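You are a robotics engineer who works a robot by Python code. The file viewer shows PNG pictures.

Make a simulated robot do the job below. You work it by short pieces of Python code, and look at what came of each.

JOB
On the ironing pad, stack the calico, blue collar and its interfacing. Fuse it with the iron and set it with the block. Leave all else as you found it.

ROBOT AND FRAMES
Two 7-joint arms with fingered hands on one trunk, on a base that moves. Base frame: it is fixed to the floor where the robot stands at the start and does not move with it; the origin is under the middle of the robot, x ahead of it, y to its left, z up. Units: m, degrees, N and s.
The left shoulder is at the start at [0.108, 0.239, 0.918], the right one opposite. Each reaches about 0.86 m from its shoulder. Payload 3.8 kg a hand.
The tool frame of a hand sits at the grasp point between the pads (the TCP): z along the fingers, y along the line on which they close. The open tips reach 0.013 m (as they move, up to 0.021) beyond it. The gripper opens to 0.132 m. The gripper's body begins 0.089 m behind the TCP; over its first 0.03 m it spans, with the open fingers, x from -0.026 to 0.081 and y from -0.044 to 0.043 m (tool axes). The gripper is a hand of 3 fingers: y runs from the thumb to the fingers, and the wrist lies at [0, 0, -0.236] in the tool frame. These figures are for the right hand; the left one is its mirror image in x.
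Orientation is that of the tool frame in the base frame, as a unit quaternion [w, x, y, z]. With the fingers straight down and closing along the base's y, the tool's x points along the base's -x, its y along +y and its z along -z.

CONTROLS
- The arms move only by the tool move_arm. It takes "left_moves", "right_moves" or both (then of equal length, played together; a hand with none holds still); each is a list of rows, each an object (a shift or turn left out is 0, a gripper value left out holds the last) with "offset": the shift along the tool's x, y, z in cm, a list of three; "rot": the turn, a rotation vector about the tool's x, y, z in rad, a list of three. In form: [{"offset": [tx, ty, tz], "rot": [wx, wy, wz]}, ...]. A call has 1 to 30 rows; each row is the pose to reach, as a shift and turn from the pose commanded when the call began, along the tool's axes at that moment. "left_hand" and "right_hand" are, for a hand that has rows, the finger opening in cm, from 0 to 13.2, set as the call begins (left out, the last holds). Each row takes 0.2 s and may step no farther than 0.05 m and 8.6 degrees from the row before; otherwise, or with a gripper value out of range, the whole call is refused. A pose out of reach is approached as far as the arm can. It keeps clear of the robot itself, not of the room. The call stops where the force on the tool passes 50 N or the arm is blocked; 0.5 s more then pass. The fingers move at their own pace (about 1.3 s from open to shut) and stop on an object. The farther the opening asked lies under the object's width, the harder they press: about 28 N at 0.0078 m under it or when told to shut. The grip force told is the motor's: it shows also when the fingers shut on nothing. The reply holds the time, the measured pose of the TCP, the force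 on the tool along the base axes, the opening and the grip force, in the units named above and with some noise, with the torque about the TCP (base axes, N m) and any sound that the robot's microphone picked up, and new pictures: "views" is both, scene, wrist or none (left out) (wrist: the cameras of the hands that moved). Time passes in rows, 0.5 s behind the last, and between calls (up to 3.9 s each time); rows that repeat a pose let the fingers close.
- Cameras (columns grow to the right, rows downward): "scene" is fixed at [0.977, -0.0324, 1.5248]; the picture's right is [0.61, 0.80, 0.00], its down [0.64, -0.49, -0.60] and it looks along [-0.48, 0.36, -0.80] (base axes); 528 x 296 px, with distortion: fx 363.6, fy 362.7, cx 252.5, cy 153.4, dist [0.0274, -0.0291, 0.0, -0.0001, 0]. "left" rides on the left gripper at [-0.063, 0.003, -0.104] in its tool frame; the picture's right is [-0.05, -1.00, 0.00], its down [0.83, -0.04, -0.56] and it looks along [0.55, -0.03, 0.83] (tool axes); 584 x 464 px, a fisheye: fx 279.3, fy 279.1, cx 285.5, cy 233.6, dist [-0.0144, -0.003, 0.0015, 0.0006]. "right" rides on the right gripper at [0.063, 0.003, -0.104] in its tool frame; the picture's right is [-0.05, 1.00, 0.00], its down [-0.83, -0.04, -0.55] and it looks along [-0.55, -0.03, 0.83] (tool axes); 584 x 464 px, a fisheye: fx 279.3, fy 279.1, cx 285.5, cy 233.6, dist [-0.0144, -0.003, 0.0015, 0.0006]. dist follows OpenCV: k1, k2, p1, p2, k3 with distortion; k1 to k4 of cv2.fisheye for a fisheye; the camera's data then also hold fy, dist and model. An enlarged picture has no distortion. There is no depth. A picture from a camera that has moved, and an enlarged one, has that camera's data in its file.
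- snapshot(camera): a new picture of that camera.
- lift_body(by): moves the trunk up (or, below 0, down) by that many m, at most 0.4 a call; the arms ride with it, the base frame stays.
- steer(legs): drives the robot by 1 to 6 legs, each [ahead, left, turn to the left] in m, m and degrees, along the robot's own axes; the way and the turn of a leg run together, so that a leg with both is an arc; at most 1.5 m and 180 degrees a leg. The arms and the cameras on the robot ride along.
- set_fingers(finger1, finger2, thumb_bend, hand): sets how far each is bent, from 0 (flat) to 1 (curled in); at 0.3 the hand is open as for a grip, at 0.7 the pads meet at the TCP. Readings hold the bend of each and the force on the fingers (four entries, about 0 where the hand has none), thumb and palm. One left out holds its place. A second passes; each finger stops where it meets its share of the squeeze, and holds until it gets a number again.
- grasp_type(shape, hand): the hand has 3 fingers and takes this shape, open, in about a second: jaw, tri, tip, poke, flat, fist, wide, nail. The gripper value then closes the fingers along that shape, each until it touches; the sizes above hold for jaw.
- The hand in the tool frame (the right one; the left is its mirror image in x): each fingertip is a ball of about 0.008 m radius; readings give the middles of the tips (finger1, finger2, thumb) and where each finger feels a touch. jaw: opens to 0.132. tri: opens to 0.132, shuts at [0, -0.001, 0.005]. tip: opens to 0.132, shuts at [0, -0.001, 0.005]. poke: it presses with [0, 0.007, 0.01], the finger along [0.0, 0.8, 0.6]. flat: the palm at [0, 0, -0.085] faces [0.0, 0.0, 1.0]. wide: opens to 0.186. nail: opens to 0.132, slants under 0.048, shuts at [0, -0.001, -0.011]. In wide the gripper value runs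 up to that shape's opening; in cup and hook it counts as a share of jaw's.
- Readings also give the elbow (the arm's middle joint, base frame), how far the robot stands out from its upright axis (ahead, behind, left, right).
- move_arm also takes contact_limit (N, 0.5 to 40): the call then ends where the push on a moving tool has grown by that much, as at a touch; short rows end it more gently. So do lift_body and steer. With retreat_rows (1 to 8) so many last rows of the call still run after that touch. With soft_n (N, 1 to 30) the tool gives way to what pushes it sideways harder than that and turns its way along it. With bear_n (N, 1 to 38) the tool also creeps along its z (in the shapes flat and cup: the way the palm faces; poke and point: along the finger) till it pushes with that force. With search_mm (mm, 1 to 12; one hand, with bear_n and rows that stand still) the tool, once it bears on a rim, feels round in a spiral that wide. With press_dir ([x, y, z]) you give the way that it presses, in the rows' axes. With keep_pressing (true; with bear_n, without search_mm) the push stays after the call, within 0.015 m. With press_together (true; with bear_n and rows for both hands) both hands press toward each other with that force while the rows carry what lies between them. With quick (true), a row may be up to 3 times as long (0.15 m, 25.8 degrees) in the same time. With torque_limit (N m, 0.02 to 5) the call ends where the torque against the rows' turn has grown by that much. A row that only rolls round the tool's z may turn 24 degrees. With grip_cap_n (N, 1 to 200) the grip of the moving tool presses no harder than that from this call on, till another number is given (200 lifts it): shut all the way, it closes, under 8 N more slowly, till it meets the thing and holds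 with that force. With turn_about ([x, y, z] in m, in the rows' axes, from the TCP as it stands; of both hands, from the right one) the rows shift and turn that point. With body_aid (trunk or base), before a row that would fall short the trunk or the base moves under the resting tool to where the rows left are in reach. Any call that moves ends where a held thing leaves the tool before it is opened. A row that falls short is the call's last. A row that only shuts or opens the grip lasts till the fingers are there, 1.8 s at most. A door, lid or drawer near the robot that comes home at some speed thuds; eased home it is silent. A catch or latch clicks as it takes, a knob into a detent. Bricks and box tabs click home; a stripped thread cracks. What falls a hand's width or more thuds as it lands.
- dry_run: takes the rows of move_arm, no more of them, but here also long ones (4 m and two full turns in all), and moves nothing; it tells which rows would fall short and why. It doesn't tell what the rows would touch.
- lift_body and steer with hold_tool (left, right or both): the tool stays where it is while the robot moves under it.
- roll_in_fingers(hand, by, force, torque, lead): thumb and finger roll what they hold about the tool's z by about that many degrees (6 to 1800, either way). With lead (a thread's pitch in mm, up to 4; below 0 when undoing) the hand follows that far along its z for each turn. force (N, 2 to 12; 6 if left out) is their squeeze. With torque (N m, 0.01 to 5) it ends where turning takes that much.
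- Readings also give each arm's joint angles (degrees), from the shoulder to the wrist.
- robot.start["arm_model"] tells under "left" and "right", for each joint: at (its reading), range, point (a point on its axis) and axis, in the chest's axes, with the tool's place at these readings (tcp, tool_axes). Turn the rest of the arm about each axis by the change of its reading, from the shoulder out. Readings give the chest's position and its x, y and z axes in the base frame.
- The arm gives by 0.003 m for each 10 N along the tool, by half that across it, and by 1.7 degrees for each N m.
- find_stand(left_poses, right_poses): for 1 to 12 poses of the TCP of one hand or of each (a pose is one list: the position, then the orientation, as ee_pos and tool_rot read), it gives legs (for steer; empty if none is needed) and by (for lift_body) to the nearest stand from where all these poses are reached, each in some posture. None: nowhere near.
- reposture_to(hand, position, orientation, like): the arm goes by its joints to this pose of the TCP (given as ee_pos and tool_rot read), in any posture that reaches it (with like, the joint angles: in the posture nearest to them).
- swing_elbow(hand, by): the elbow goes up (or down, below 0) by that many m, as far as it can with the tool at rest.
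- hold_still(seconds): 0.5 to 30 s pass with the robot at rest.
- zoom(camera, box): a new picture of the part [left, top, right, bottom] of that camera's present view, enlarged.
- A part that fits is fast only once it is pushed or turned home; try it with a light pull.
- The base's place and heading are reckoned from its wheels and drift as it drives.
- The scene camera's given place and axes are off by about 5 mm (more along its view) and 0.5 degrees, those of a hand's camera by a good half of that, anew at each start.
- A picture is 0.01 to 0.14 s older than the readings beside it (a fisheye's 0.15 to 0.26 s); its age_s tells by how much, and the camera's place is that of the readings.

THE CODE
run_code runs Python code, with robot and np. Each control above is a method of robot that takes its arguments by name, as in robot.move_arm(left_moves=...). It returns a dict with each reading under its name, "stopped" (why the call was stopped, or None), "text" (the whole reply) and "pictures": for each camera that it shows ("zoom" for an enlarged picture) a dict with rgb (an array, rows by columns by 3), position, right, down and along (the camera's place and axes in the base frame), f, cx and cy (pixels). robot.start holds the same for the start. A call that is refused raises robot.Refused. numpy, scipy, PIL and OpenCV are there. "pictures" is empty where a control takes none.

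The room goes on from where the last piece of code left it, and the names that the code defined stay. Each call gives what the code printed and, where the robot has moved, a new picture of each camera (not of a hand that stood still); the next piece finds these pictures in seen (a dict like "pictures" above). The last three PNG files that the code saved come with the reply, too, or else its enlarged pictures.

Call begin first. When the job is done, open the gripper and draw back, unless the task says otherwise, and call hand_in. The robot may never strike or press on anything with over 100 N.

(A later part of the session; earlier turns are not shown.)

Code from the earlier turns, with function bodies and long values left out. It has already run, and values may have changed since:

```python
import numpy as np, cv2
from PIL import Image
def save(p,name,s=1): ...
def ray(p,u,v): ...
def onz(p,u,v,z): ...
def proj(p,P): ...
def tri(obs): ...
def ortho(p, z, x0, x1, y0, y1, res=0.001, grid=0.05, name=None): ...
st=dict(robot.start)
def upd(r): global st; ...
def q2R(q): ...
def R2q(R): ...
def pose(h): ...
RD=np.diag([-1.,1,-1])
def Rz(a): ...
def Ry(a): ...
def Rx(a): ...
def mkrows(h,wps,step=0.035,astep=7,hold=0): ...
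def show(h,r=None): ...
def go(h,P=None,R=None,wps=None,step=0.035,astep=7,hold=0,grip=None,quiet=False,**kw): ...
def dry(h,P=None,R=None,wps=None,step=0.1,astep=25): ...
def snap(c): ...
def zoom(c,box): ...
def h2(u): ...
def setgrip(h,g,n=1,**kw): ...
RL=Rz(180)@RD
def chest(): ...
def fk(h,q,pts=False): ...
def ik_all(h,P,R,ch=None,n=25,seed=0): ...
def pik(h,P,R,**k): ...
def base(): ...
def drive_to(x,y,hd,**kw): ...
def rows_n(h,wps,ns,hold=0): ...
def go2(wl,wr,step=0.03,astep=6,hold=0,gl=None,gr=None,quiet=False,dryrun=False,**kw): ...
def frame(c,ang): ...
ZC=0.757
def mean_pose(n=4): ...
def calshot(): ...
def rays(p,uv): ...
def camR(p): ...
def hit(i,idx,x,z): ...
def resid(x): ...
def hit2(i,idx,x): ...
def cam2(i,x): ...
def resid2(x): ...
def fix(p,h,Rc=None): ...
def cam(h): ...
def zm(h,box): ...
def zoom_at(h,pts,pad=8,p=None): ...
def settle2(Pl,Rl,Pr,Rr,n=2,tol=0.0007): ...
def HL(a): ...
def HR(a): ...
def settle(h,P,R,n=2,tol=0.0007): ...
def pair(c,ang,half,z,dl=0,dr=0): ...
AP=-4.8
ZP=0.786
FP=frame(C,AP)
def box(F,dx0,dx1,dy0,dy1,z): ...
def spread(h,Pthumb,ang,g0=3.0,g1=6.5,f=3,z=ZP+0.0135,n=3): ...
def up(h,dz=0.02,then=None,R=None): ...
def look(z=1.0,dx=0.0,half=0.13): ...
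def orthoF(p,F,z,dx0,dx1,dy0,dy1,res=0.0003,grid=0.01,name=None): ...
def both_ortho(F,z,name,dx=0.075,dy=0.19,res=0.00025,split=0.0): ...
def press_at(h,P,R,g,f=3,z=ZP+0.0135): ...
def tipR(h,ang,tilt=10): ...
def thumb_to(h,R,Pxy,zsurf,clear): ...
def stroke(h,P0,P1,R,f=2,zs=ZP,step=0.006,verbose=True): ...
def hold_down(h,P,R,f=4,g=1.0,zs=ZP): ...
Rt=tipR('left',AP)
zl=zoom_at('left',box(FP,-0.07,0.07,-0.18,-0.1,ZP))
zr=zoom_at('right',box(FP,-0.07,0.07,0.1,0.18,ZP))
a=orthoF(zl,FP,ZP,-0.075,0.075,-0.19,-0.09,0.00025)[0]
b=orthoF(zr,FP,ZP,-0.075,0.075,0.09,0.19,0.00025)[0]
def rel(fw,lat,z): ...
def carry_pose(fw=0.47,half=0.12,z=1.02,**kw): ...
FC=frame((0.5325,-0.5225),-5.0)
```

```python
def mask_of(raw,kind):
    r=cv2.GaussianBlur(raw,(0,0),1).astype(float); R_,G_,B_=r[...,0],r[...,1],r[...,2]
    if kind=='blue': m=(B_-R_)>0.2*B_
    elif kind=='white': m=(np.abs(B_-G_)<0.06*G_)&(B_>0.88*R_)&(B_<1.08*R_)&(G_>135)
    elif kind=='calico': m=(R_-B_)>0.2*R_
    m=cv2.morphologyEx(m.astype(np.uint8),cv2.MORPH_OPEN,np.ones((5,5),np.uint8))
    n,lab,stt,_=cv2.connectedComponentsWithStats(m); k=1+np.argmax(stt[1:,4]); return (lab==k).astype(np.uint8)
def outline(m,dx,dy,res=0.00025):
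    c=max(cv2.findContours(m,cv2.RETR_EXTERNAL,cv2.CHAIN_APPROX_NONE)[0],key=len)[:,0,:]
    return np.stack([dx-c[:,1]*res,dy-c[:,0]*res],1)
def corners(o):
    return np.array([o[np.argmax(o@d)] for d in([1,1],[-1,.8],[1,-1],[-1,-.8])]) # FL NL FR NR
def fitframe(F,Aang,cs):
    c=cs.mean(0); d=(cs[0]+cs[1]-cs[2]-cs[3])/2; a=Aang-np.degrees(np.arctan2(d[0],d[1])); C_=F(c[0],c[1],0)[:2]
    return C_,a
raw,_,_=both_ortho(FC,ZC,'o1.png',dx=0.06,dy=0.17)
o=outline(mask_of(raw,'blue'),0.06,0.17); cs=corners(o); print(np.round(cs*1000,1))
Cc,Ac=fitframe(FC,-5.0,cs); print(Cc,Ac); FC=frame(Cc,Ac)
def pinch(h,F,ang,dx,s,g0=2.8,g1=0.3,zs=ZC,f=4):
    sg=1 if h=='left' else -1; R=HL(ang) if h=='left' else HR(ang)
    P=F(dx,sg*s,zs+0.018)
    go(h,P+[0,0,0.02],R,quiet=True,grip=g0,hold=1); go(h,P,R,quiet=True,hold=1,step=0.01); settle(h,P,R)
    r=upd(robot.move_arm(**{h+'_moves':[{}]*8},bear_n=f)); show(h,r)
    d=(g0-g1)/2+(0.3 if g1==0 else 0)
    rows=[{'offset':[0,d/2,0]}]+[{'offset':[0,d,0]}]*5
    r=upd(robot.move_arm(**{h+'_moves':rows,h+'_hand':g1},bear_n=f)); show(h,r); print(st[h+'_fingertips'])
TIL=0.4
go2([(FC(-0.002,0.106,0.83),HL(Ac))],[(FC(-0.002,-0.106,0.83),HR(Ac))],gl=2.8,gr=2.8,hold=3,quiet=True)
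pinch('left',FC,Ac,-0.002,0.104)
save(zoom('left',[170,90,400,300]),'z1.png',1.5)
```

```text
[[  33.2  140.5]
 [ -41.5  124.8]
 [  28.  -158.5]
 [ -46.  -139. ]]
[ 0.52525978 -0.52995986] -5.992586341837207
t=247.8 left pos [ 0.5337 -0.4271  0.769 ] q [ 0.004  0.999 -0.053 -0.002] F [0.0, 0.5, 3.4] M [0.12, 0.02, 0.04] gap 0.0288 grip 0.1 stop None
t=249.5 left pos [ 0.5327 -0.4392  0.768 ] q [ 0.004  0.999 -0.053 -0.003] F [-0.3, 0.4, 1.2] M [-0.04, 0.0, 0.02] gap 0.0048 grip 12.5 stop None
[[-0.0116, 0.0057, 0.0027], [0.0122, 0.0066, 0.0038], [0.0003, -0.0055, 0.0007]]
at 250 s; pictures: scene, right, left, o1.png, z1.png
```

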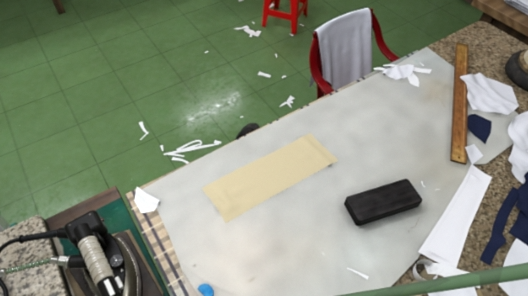

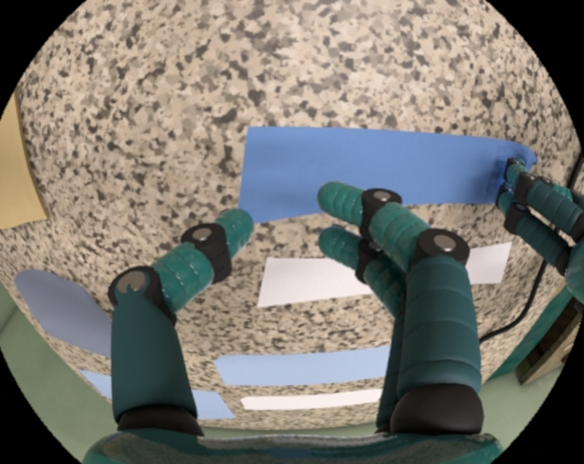

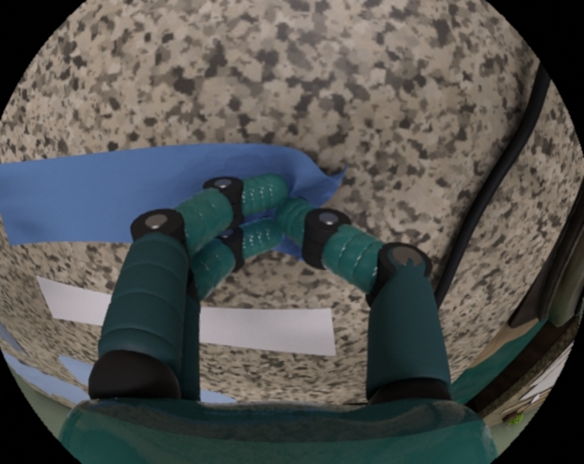

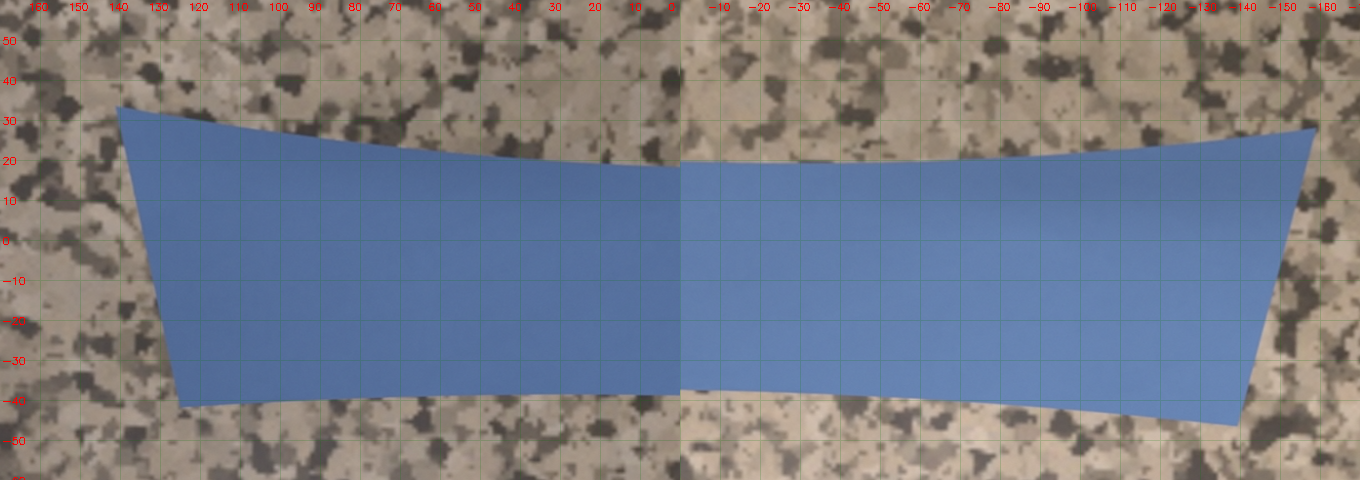

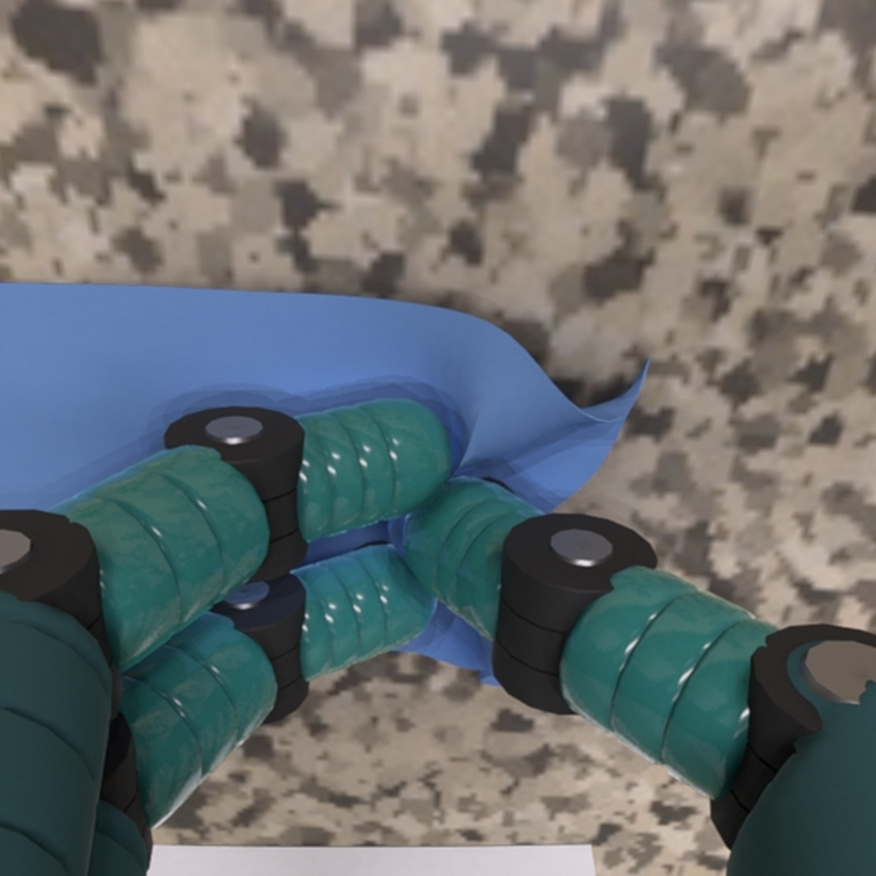

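```python
go('right',FC(0.02,-0.115,0.86),HR(Ac),quiet=True,hold=1)
zr=zoom_at('right',box(FC,-0.05,0.05,-0.17,0.05,ZC),pad=4); _=orthoF(zr,FC,ZC,-0.06,0.06,-0.17,0.1,0.00025,name='o1.png')
show('left'); print(st['left_fingertips'])
```

```text
t=251.4 left pos [ 0.5321 -0.4407  0.7701] q [ 0.005  0.999 -0.053 -0.002] F [-0.5, 0.1, 4.0] M [0.0, -0.03, -0.01] gap 0.0003 grip 1.2 stop None
[[-0.0123, 0.0085, 0.0051], [0.0119, 0.0066, 0.0051], [0.0003, -0.007, 0.0029]]
at 251 s; pictures: scene, right, left, o1.png
```

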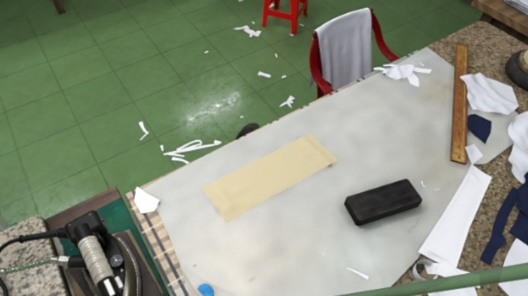

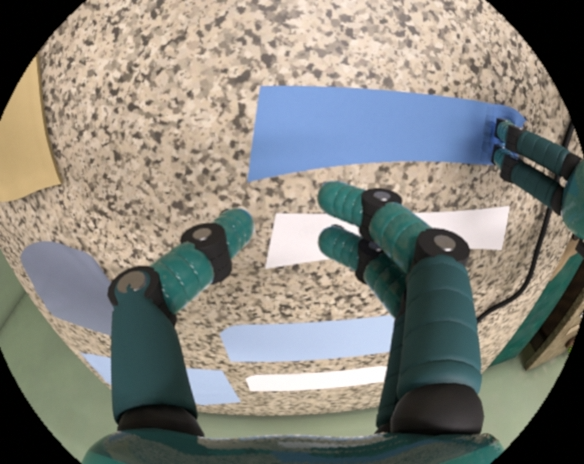

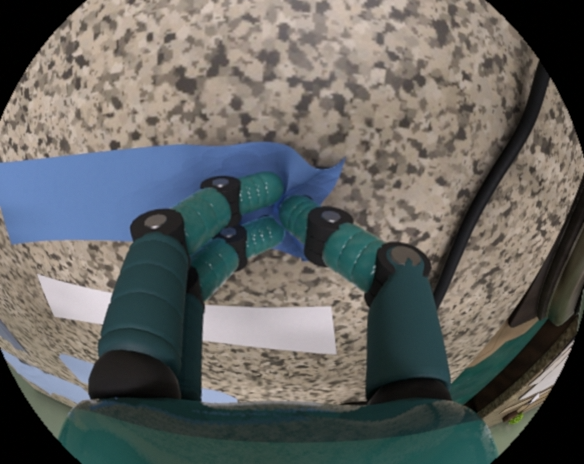

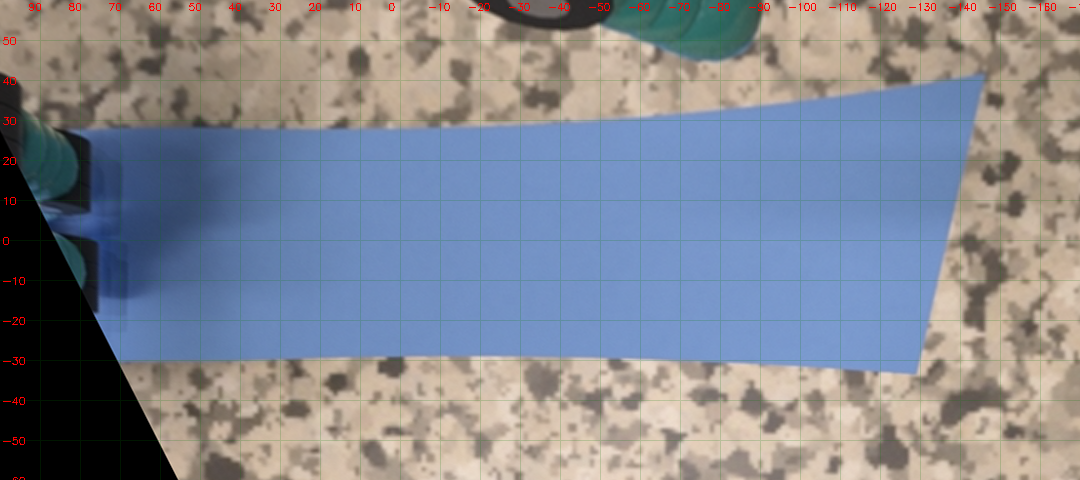

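```python
pinch('right',FC,Ac+1,0.002,0.101)
r=upd(robot.hold_still(seconds=1.5)); show('left'); show('right'); print(st['left_fingertips'],st['right_fingertips'])
save(zoom('right',[170,90,400,300]),'z1.png',1.5)
pl,Rl=pose('left'); pr,Rr=pose('right')
r=go2([(pl+[0,-0.001,0.035],Rl)],[(pr+[0,0.001,0.035],Rr)],step=0.005,hold=3)
print(st['left_fingertips'],st['right_fingertips'])
save(snap('left'),'l.png',2); save(snap('right'),'r.png',2)
```

```text
t=256.8 right pos [ 0.5177 -0.6308  0.7705] q [0.003 0.046 0.999 0.001] F [-0.1, -0.4, 3.6] M [-0.08, 0.01, -0.05] gap 0.0287 grip 0.1 stop None
t=258.5 right pos [ 0.5191 -0.618   0.769 ] q [0.003 0.046 0.999 0.002] F [0.6, 0.3, 2.6] M [0.03, 0.01, 0.01] gap 0.0016 grip 8.3 stop None
[[0.0124, 0.0007, 0.0001], [-0.0118, 0.0006, 0.0014], [0.0001, 0.0011, -0.0013]]
t=260.1 left pos [ 0.5321 -0.4406  0.77  ] q [ 0.005  0.999 -0.053 -0.002] F [0.0, -1.1, 3.7] M [0.02, -0.01, -0.01] gap 0.0007 grip 0.4 stop None
t=260.1 right pos [ 0.5189 -0.6181  0.7693] q [0.003 0.046 0.999 0.002] F [-0.3, 0.7, 2.3] M [0.01, 0.01, 0.01] gap 0.0 grip 0.8 stop None
[[-0.0123, 0.0085, 0.0051], [0.0117, 0.0061, 0.0043], [-0.001, -0.0073, 0.0027]] [[0.0113, 0.0059, 0.0041], [-0.0126, 0.0056, 0.004], [-0.0002, -0.005, 0.0029]]
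t=261.2 left pos [ 0.5338 -0.4405  0.7773] q [ 0.004  0.999 -0.053 -0.003] F [0.4, 0.5, -0.7] M [0.01, -0.01, -0.01] gap 0.0004 grip 0.3 stop stopped in row 4 (right hand): the held thing left the tool; the commanded pose is now the measured one
t=261.2 right pos [ 0.5193 -0.6181  0.7766] q [0.003 0.046 0.999 0.002] F [-0.1, 0.4, 0.4] M [-0.01, 0.01, 0.02] gap 0.004 grip 0.1 stop stopped in row 4 (right hand): the held thing left the tool; the commanded pose is now the measured one
[[-0.0123, 0.0085, 0.0051], [0.0117, 0.0061, 0.0043], [0.0003, -0.0073, 0.0043]] [[0.0122, 0.0098, 0.0049], [-0.0117, 0.0102, 0.0044], [-0.0003, -0.0111, 0.0046]]
at 261 s; pictures: scene, right, left, z1.png, l.png, r.png
```

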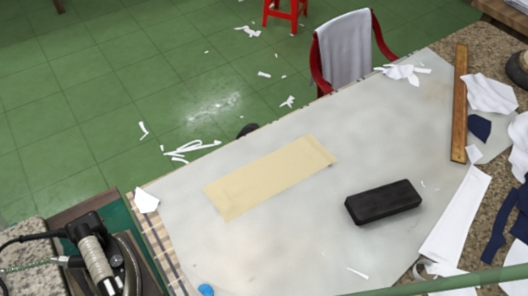

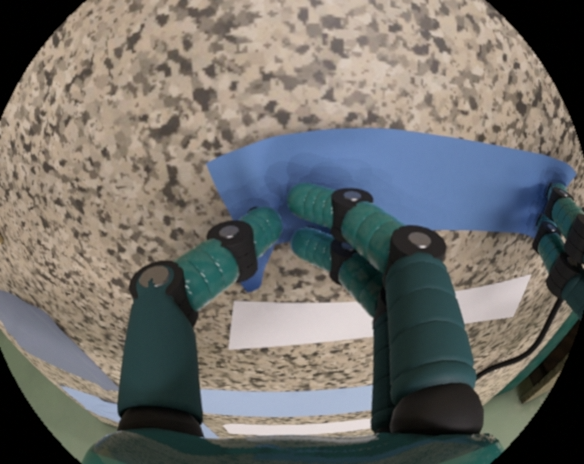

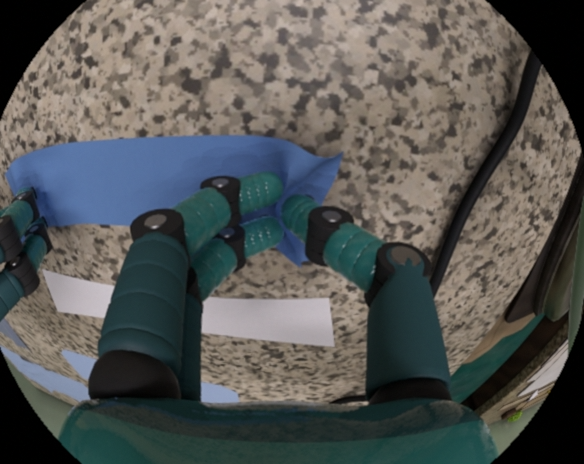

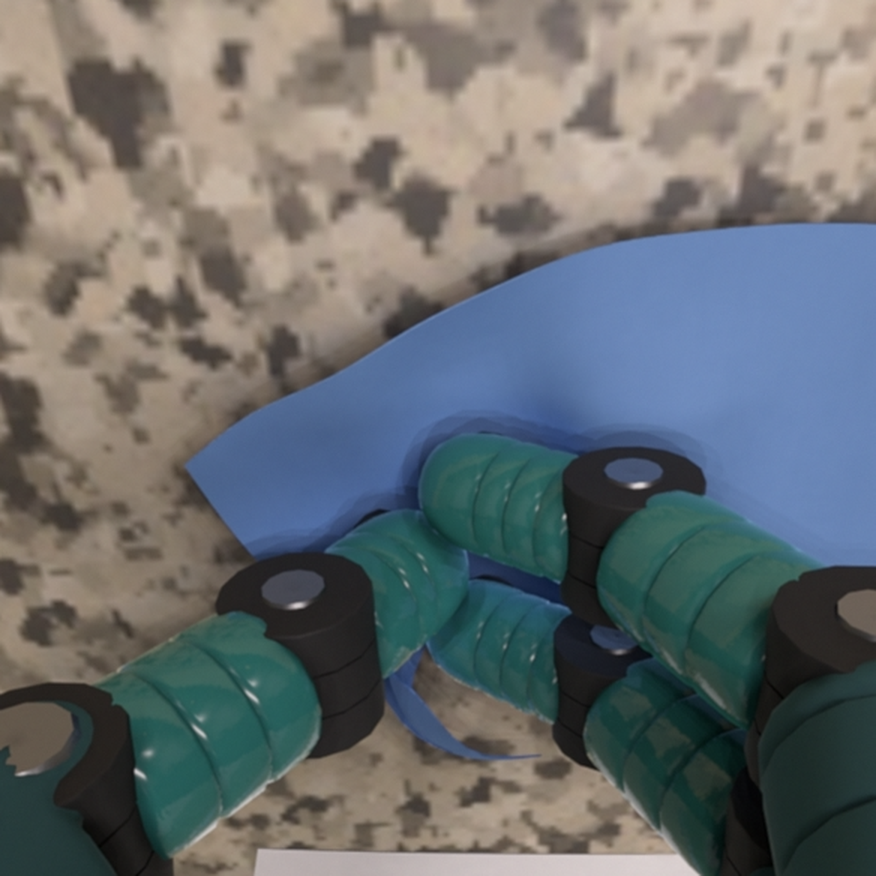

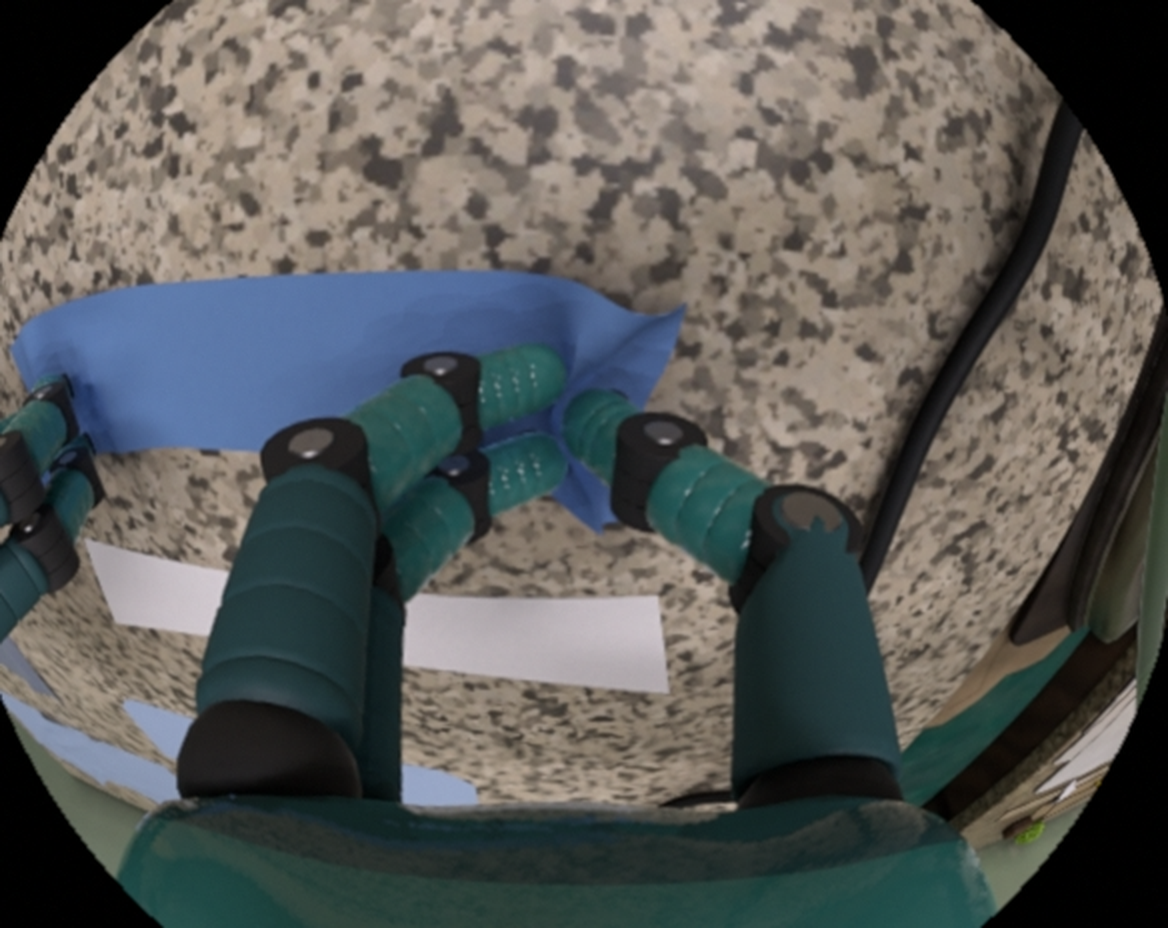

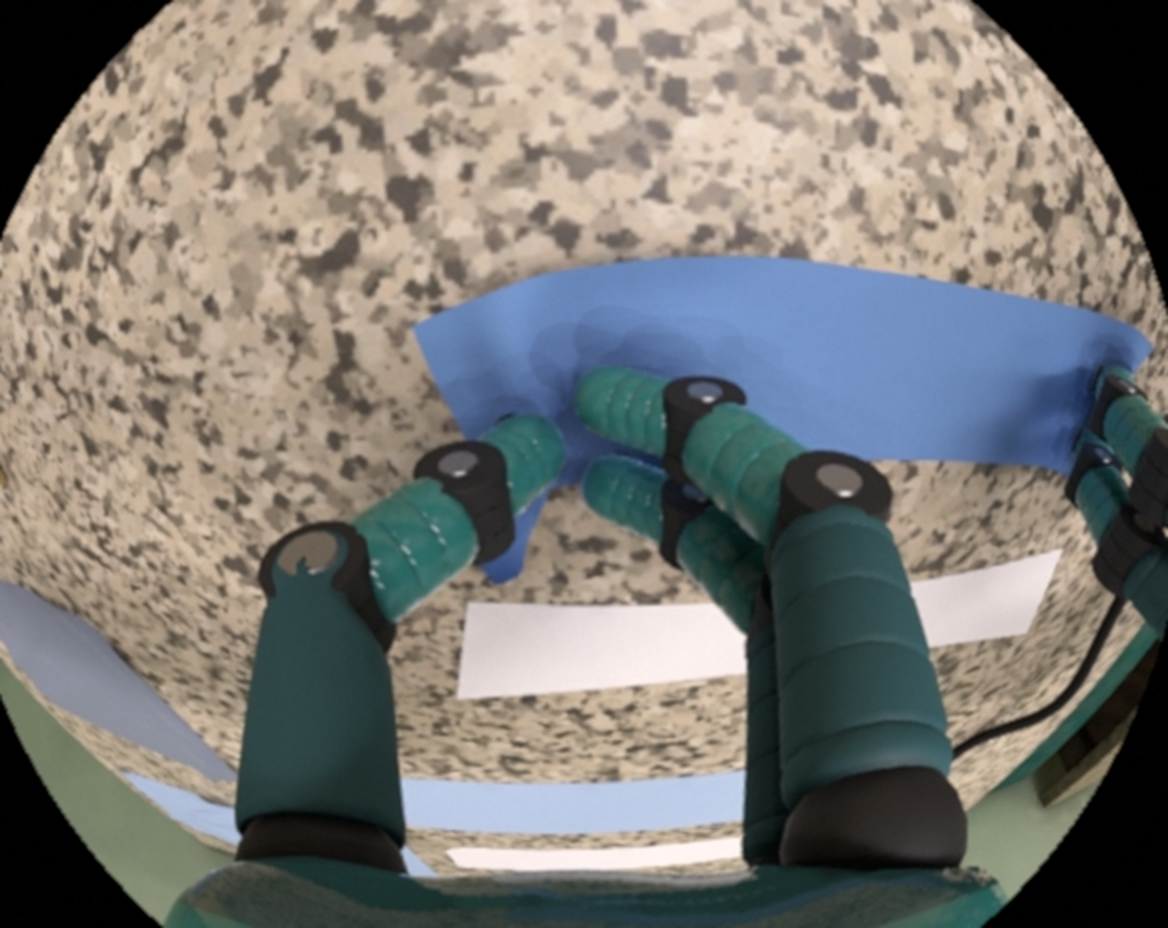

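```python
rows=[{'offset':[0,-0.6,0]}]+[{'offset':[0,-1.2,0]}]*3
r=upd(robot.move_arm(left_moves=rows,right_moves=rows,left_hand=2.8,right_hand=2.8))
pl,Rl=pose('left'); pr,Rr=pose('right')
go2([(pl+[0,0,0.05],Rl)],[(pr+[0,0,0.05],Rr)],step=0.01,quiet=True)
go2([(FC(0.02,0.11,0.93),HL(Ac))],[(FC(0.02,-0.11,0.93),HR(Ac))],gl=11,gr=11,hold=3,quiet=True)
_=both_ortho(FC,ZC,'o1.png',dx=0.06,dy=0.17)
```

```text
at 265 s; pictures: scene, right, left, o1.png
```

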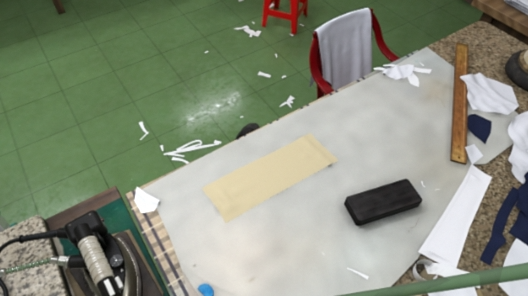

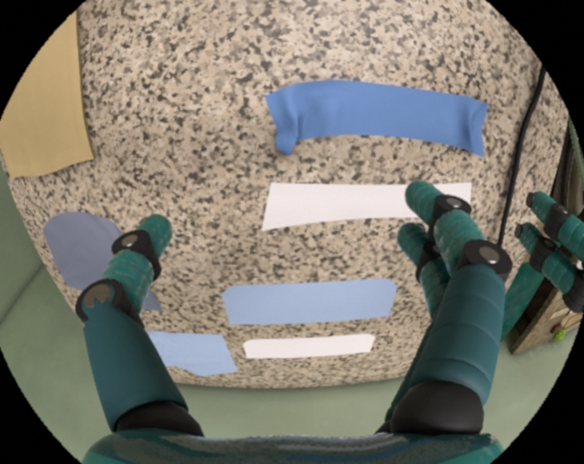

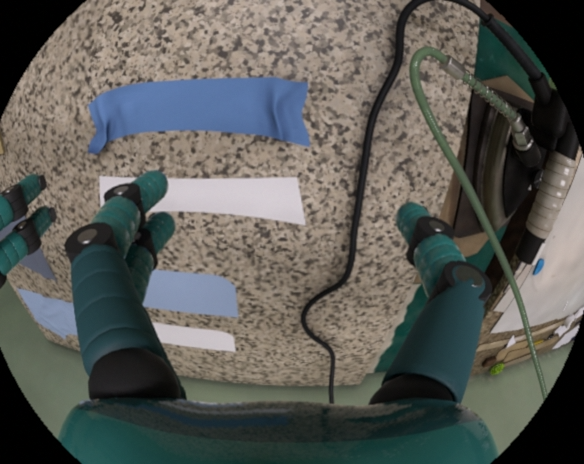

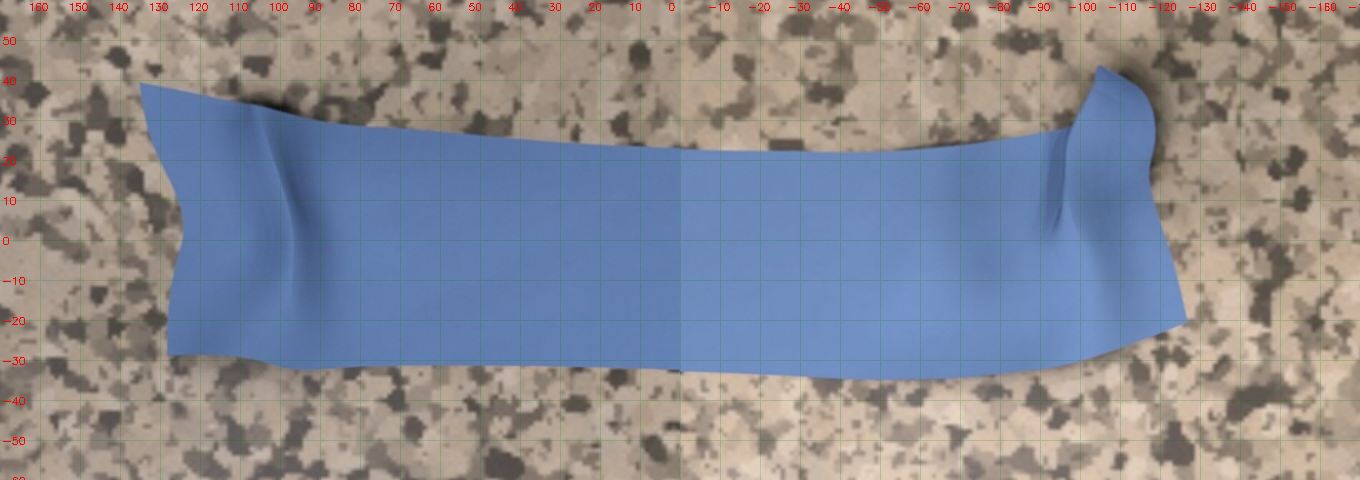

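```python
bx=box(FC,-0.04,0.06,-0.15,-0.06,ZC)+box(FC,-0.04,0.06,-0.15,-0.06,ZC+0.03)
za=zoom_at('left',bx,pad=3); zb=zoom_at('right',bx,pad=3)
Image.fromarray(np.hstack([za['rgb'],zb['rgb']])).resize((1460,730)).save('z1.png')
go('right',FC(0.0,-0.19,0.85),HR(Ac),quiet=True,hold=1)
zc=zoom_at('right',bx,pad=3); save(zc,'z2.png',1.3)
```

```text
at 267 s; pictures: scene, right, z1.png, z2.png
```

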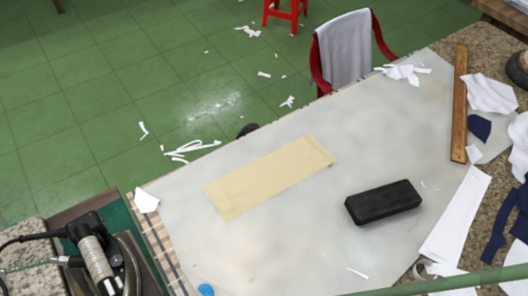

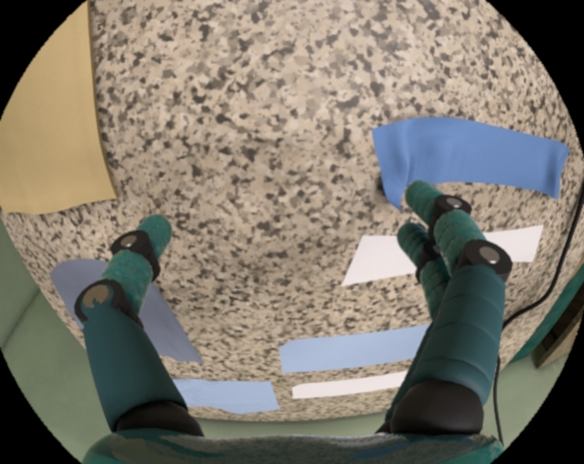

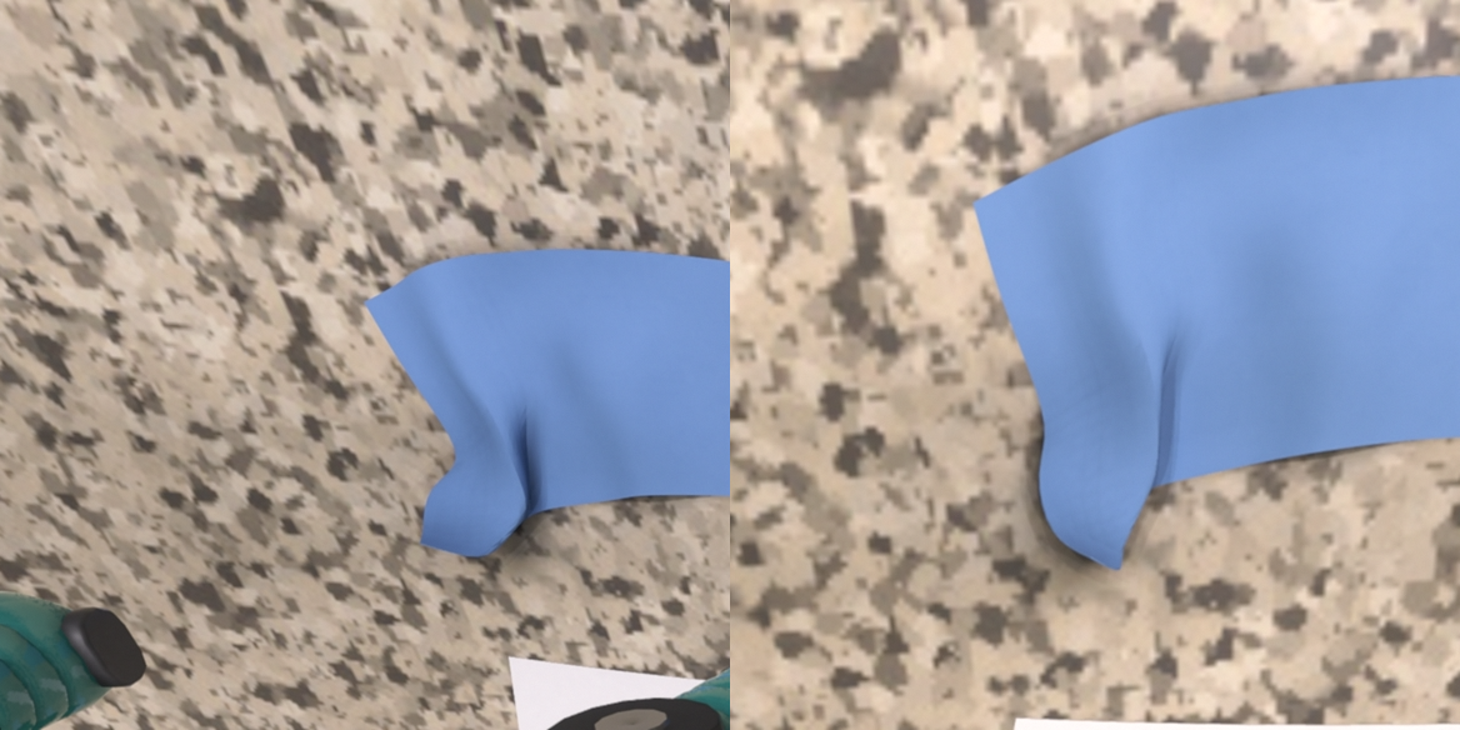

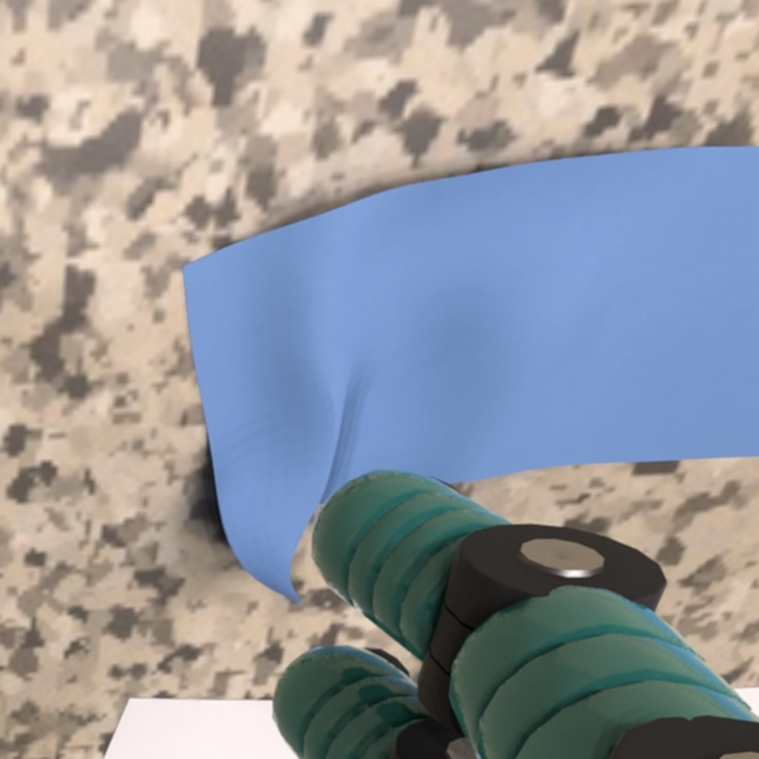

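```python
go2([(FC(0,0.055,0.84),HL(Ac))],[(FC(0,-0.13,0.84),tipR('right',Ac))],gl=1,gr=2.0,hold=3,quiet=True)
hold_down('left',FC(-0.003,0.055,0),Rz(Ac)@RL,f=6,zs=ZC)
stroke('right',FC(0.006,-0.111,0),FC(0.008,-0.155,0),tipR('right',Ac),f=2,zs=ZC)
go('right',FC(0.02,-0.12,0.90),HR(Ac),quiet=True,hold=2)
zr=zoom_at('right',box(FC,-0.06,0.06,-0.17,0.0,ZC),pad=4); _=orthoF(zr,FC,ZC,-0.06,0.06,-0.17,0.02,0.0002,name='o1.png')
```

```text
t=273.0 left pos [ 0.5288 -0.4746  0.7699] q [-0.003  0.999 -0.049  0.002] F [-1.1, 1.5, 7.3] M [0.07, 0.02, 0.01] gap 0.011 grip 0.1 stop None
t=277.7 right pos [ 0.5213 -0.6203  0.7727] q [0.    0.049 0.995 0.086] F [0.1, 0.2, -0.4] M [-0.02, 0.02, -0.01] gap 0.0204 grip 0.2 stop None
t=279.8 right pos [ 0.5203 -0.6647  0.7729] q [0.002 0.049 0.995 0.087] F [0.2, 2.6, 4.1] M [-0.04, 0.01, 0.01] gap 0.0206 grip 0.1 stop None
at 282 s; pictures: scene, right, left, o1.png
```

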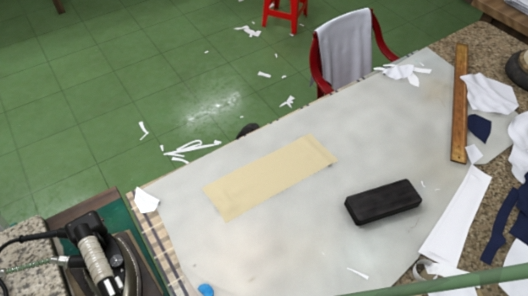

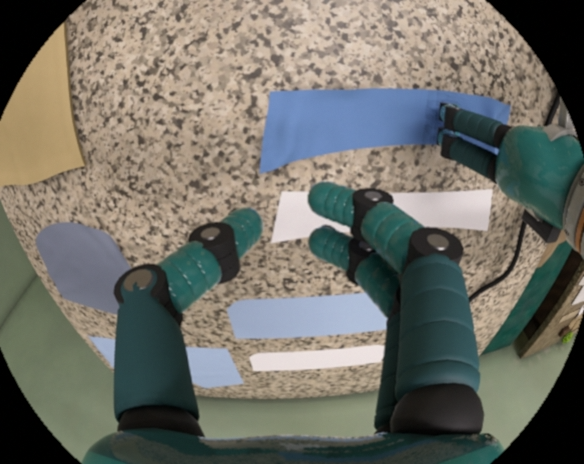

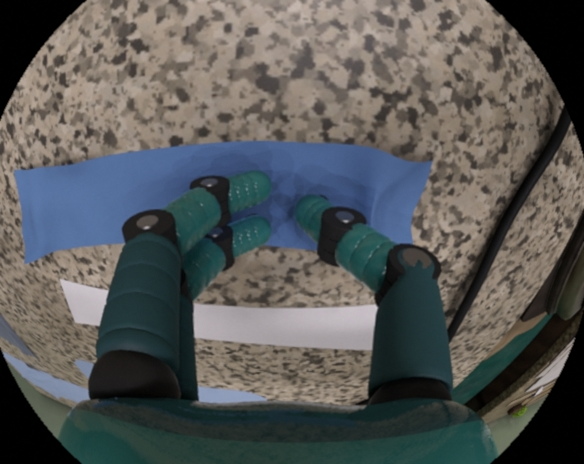

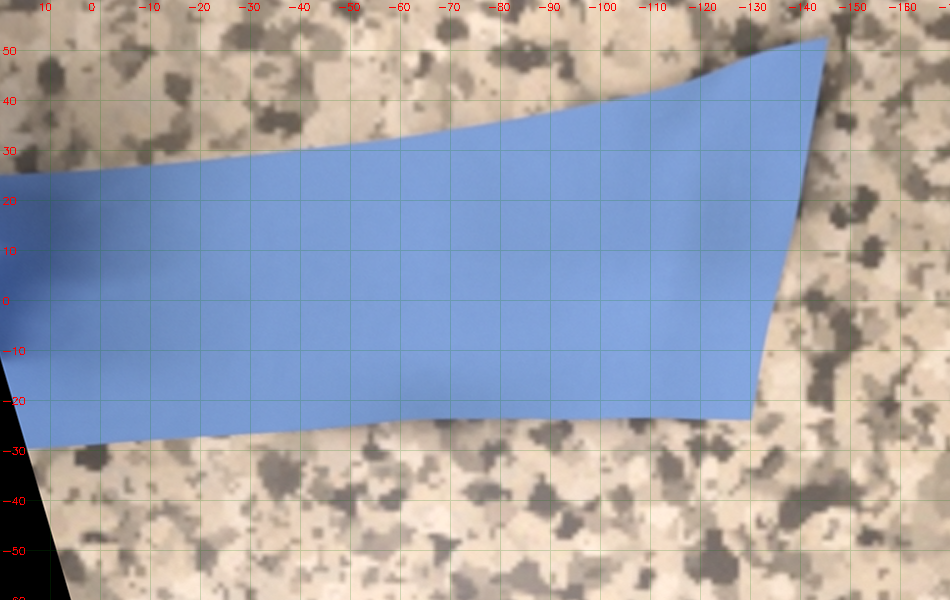

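```python
up('left',0.04)
go2([(FC(0,0.13,0.84),tipR('left',Ac))],[(FC(0.005,-0.06,0.84),HR(Ac))],gl=2,gr=1.0,hold=3,quiet=True)
hold_down('right',FC(0.004,-0.06,0),Rz(Ac)@RD,f=6,zs=ZC)
stroke('left',FC(-0.002,0.113,0),FC(-0.004,0.152,0),tipR('left',Ac),f=2,zs=ZC)
up('right',0.04)
go2([(FC(0.02,0.11,0.93),HL(Ac))],[(FC(0.02,-0.11,0.93),HR(Ac))],gl=11,gr=11,hold=3,quiet=True)
raw,_,_=both_ortho(FC,ZC,'o1.png',dx=0.07,dy=0.17)
o=outline(mask_of(raw,'blue'),0.07,0.17); cs=corners(o); print(np.round(cs*1000,1))
```

```text
t=289.9 right pos [ 0.5237 -0.5897  0.7683] q [-0.001  0.052  0.999  0.   ] F [1.3, 0.1, 5.8] M [-0.04, 0.0, 0.07] gap 0.0108 grip 0.1 stop None
t=293.5 left pos [ 0.5339 -0.4366  0.7741] q [ 0.089  0.995 -0.053 -0.001] F [0.6, 0.1, 2.0] M [0.03, 0.0, 0.02] gap 0.0193 grip 0.1 stop None
t=295.4 left pos [ 0.5353 -0.397   0.7718] q [ 0.089  0.995 -0.053 -0.001] F [-0.4, -1.4, 3.5] M [0.02, -0.01, 0.03] gap 0.02 grip 0.1 stop None
[[  38.8  147. ]
 [ -34.   127.8]
 [  52.  -143.8]
 [ -23.5 -129.2]]
at 300 s; pictures: scene, right, left, o1.png
```

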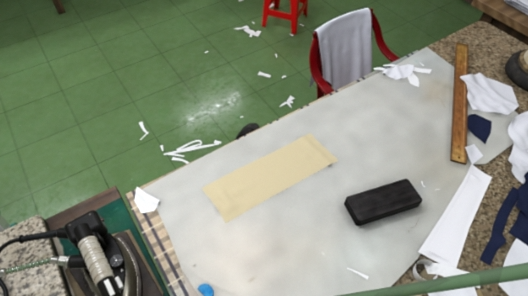

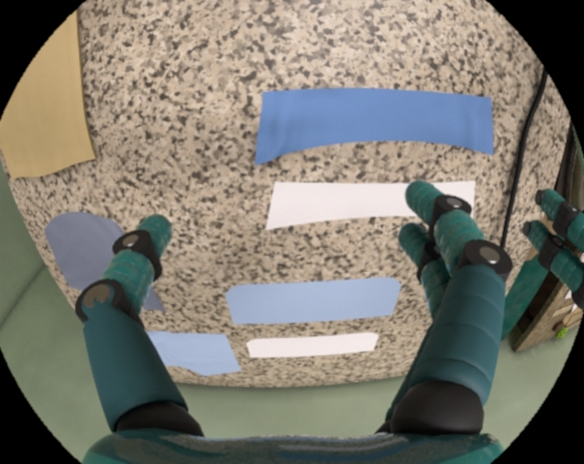

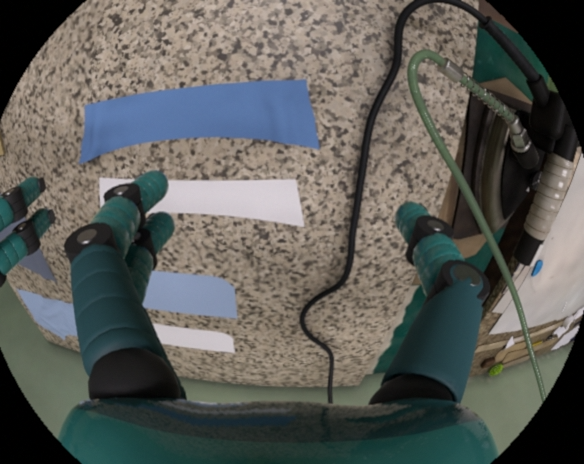

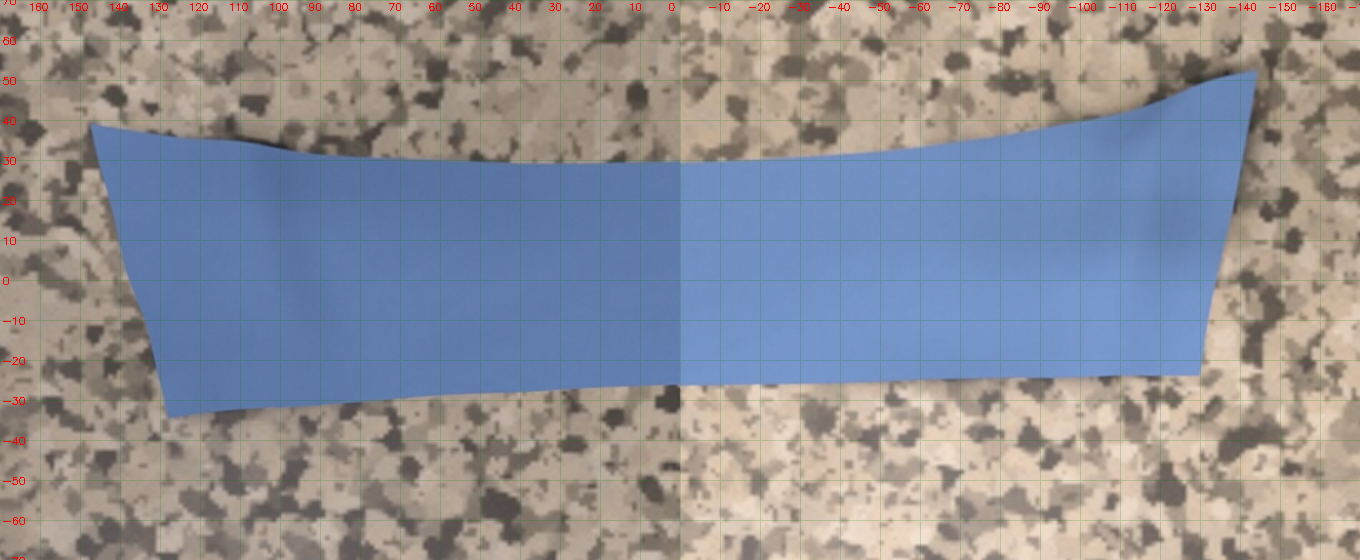

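```python
TIL=0.6
go2([(FC(0.001,0.101,0.83),HL(Ac))],[(FC(0.02,-0.115,0.86),HR(Ac))],gl=3.0,gr=3.0,hold=4,quiet=True)
pinch('left',FC,Ac,0.001,0.101,g0=3.0,g1=0)
r=upd(robot.hold_still(seconds=1)); show('left'); print(st['left_fingertips'])
save(zoom('left',[170,90,400,300]),'z1.png',1.5)
zr=zoom_at('right',box(FC,-0.05,0.06,-0.17,0.05,ZC),pad=4); _=orthoF(zr,FC,ZC,-0.06,0.07,-0.17,0.1,0.00025,name='o1.png')
```

```text
t=306.9 left pos [ 0.5374 -0.4299  0.7704] q [ 0.003  0.999 -0.049  0.001] F [-1.2, -0.4, 1.9] M [0.09, 0.0, 0.04] gap 0.0298 grip 0.2 stop None
t=308.6 left pos [ 0.534  -0.4482  0.7709] q [ 0.005  0.999 -0.05   0.002] F [0.0, -0.4, 6.5] M [-0.01, 0.01, 0.0] gap 0.0 grip 10.1 stop None
[[-0.0113, 0.005, 0.0063], [0.0124, 0.0063, 0.0058], [-0.0007, -0.008, 0.0052]]
t=309.7 left pos [ 0.5353 -0.4487  0.7701] q [ 0.004  0.999 -0.05   0.002] F [-0.4, 0.7, 4.6] M [-0.04, -0.02, -0.02] gap 0.0 grip 27.9 stop None
[[-0.0116, 0.004, 0.0058], [0.0126, 0.0031, 0.0047], [-0.0003, -0.0061, 0.0045]]
at 310 s; pictures: scene, right, left, z1.png, o1.png
```

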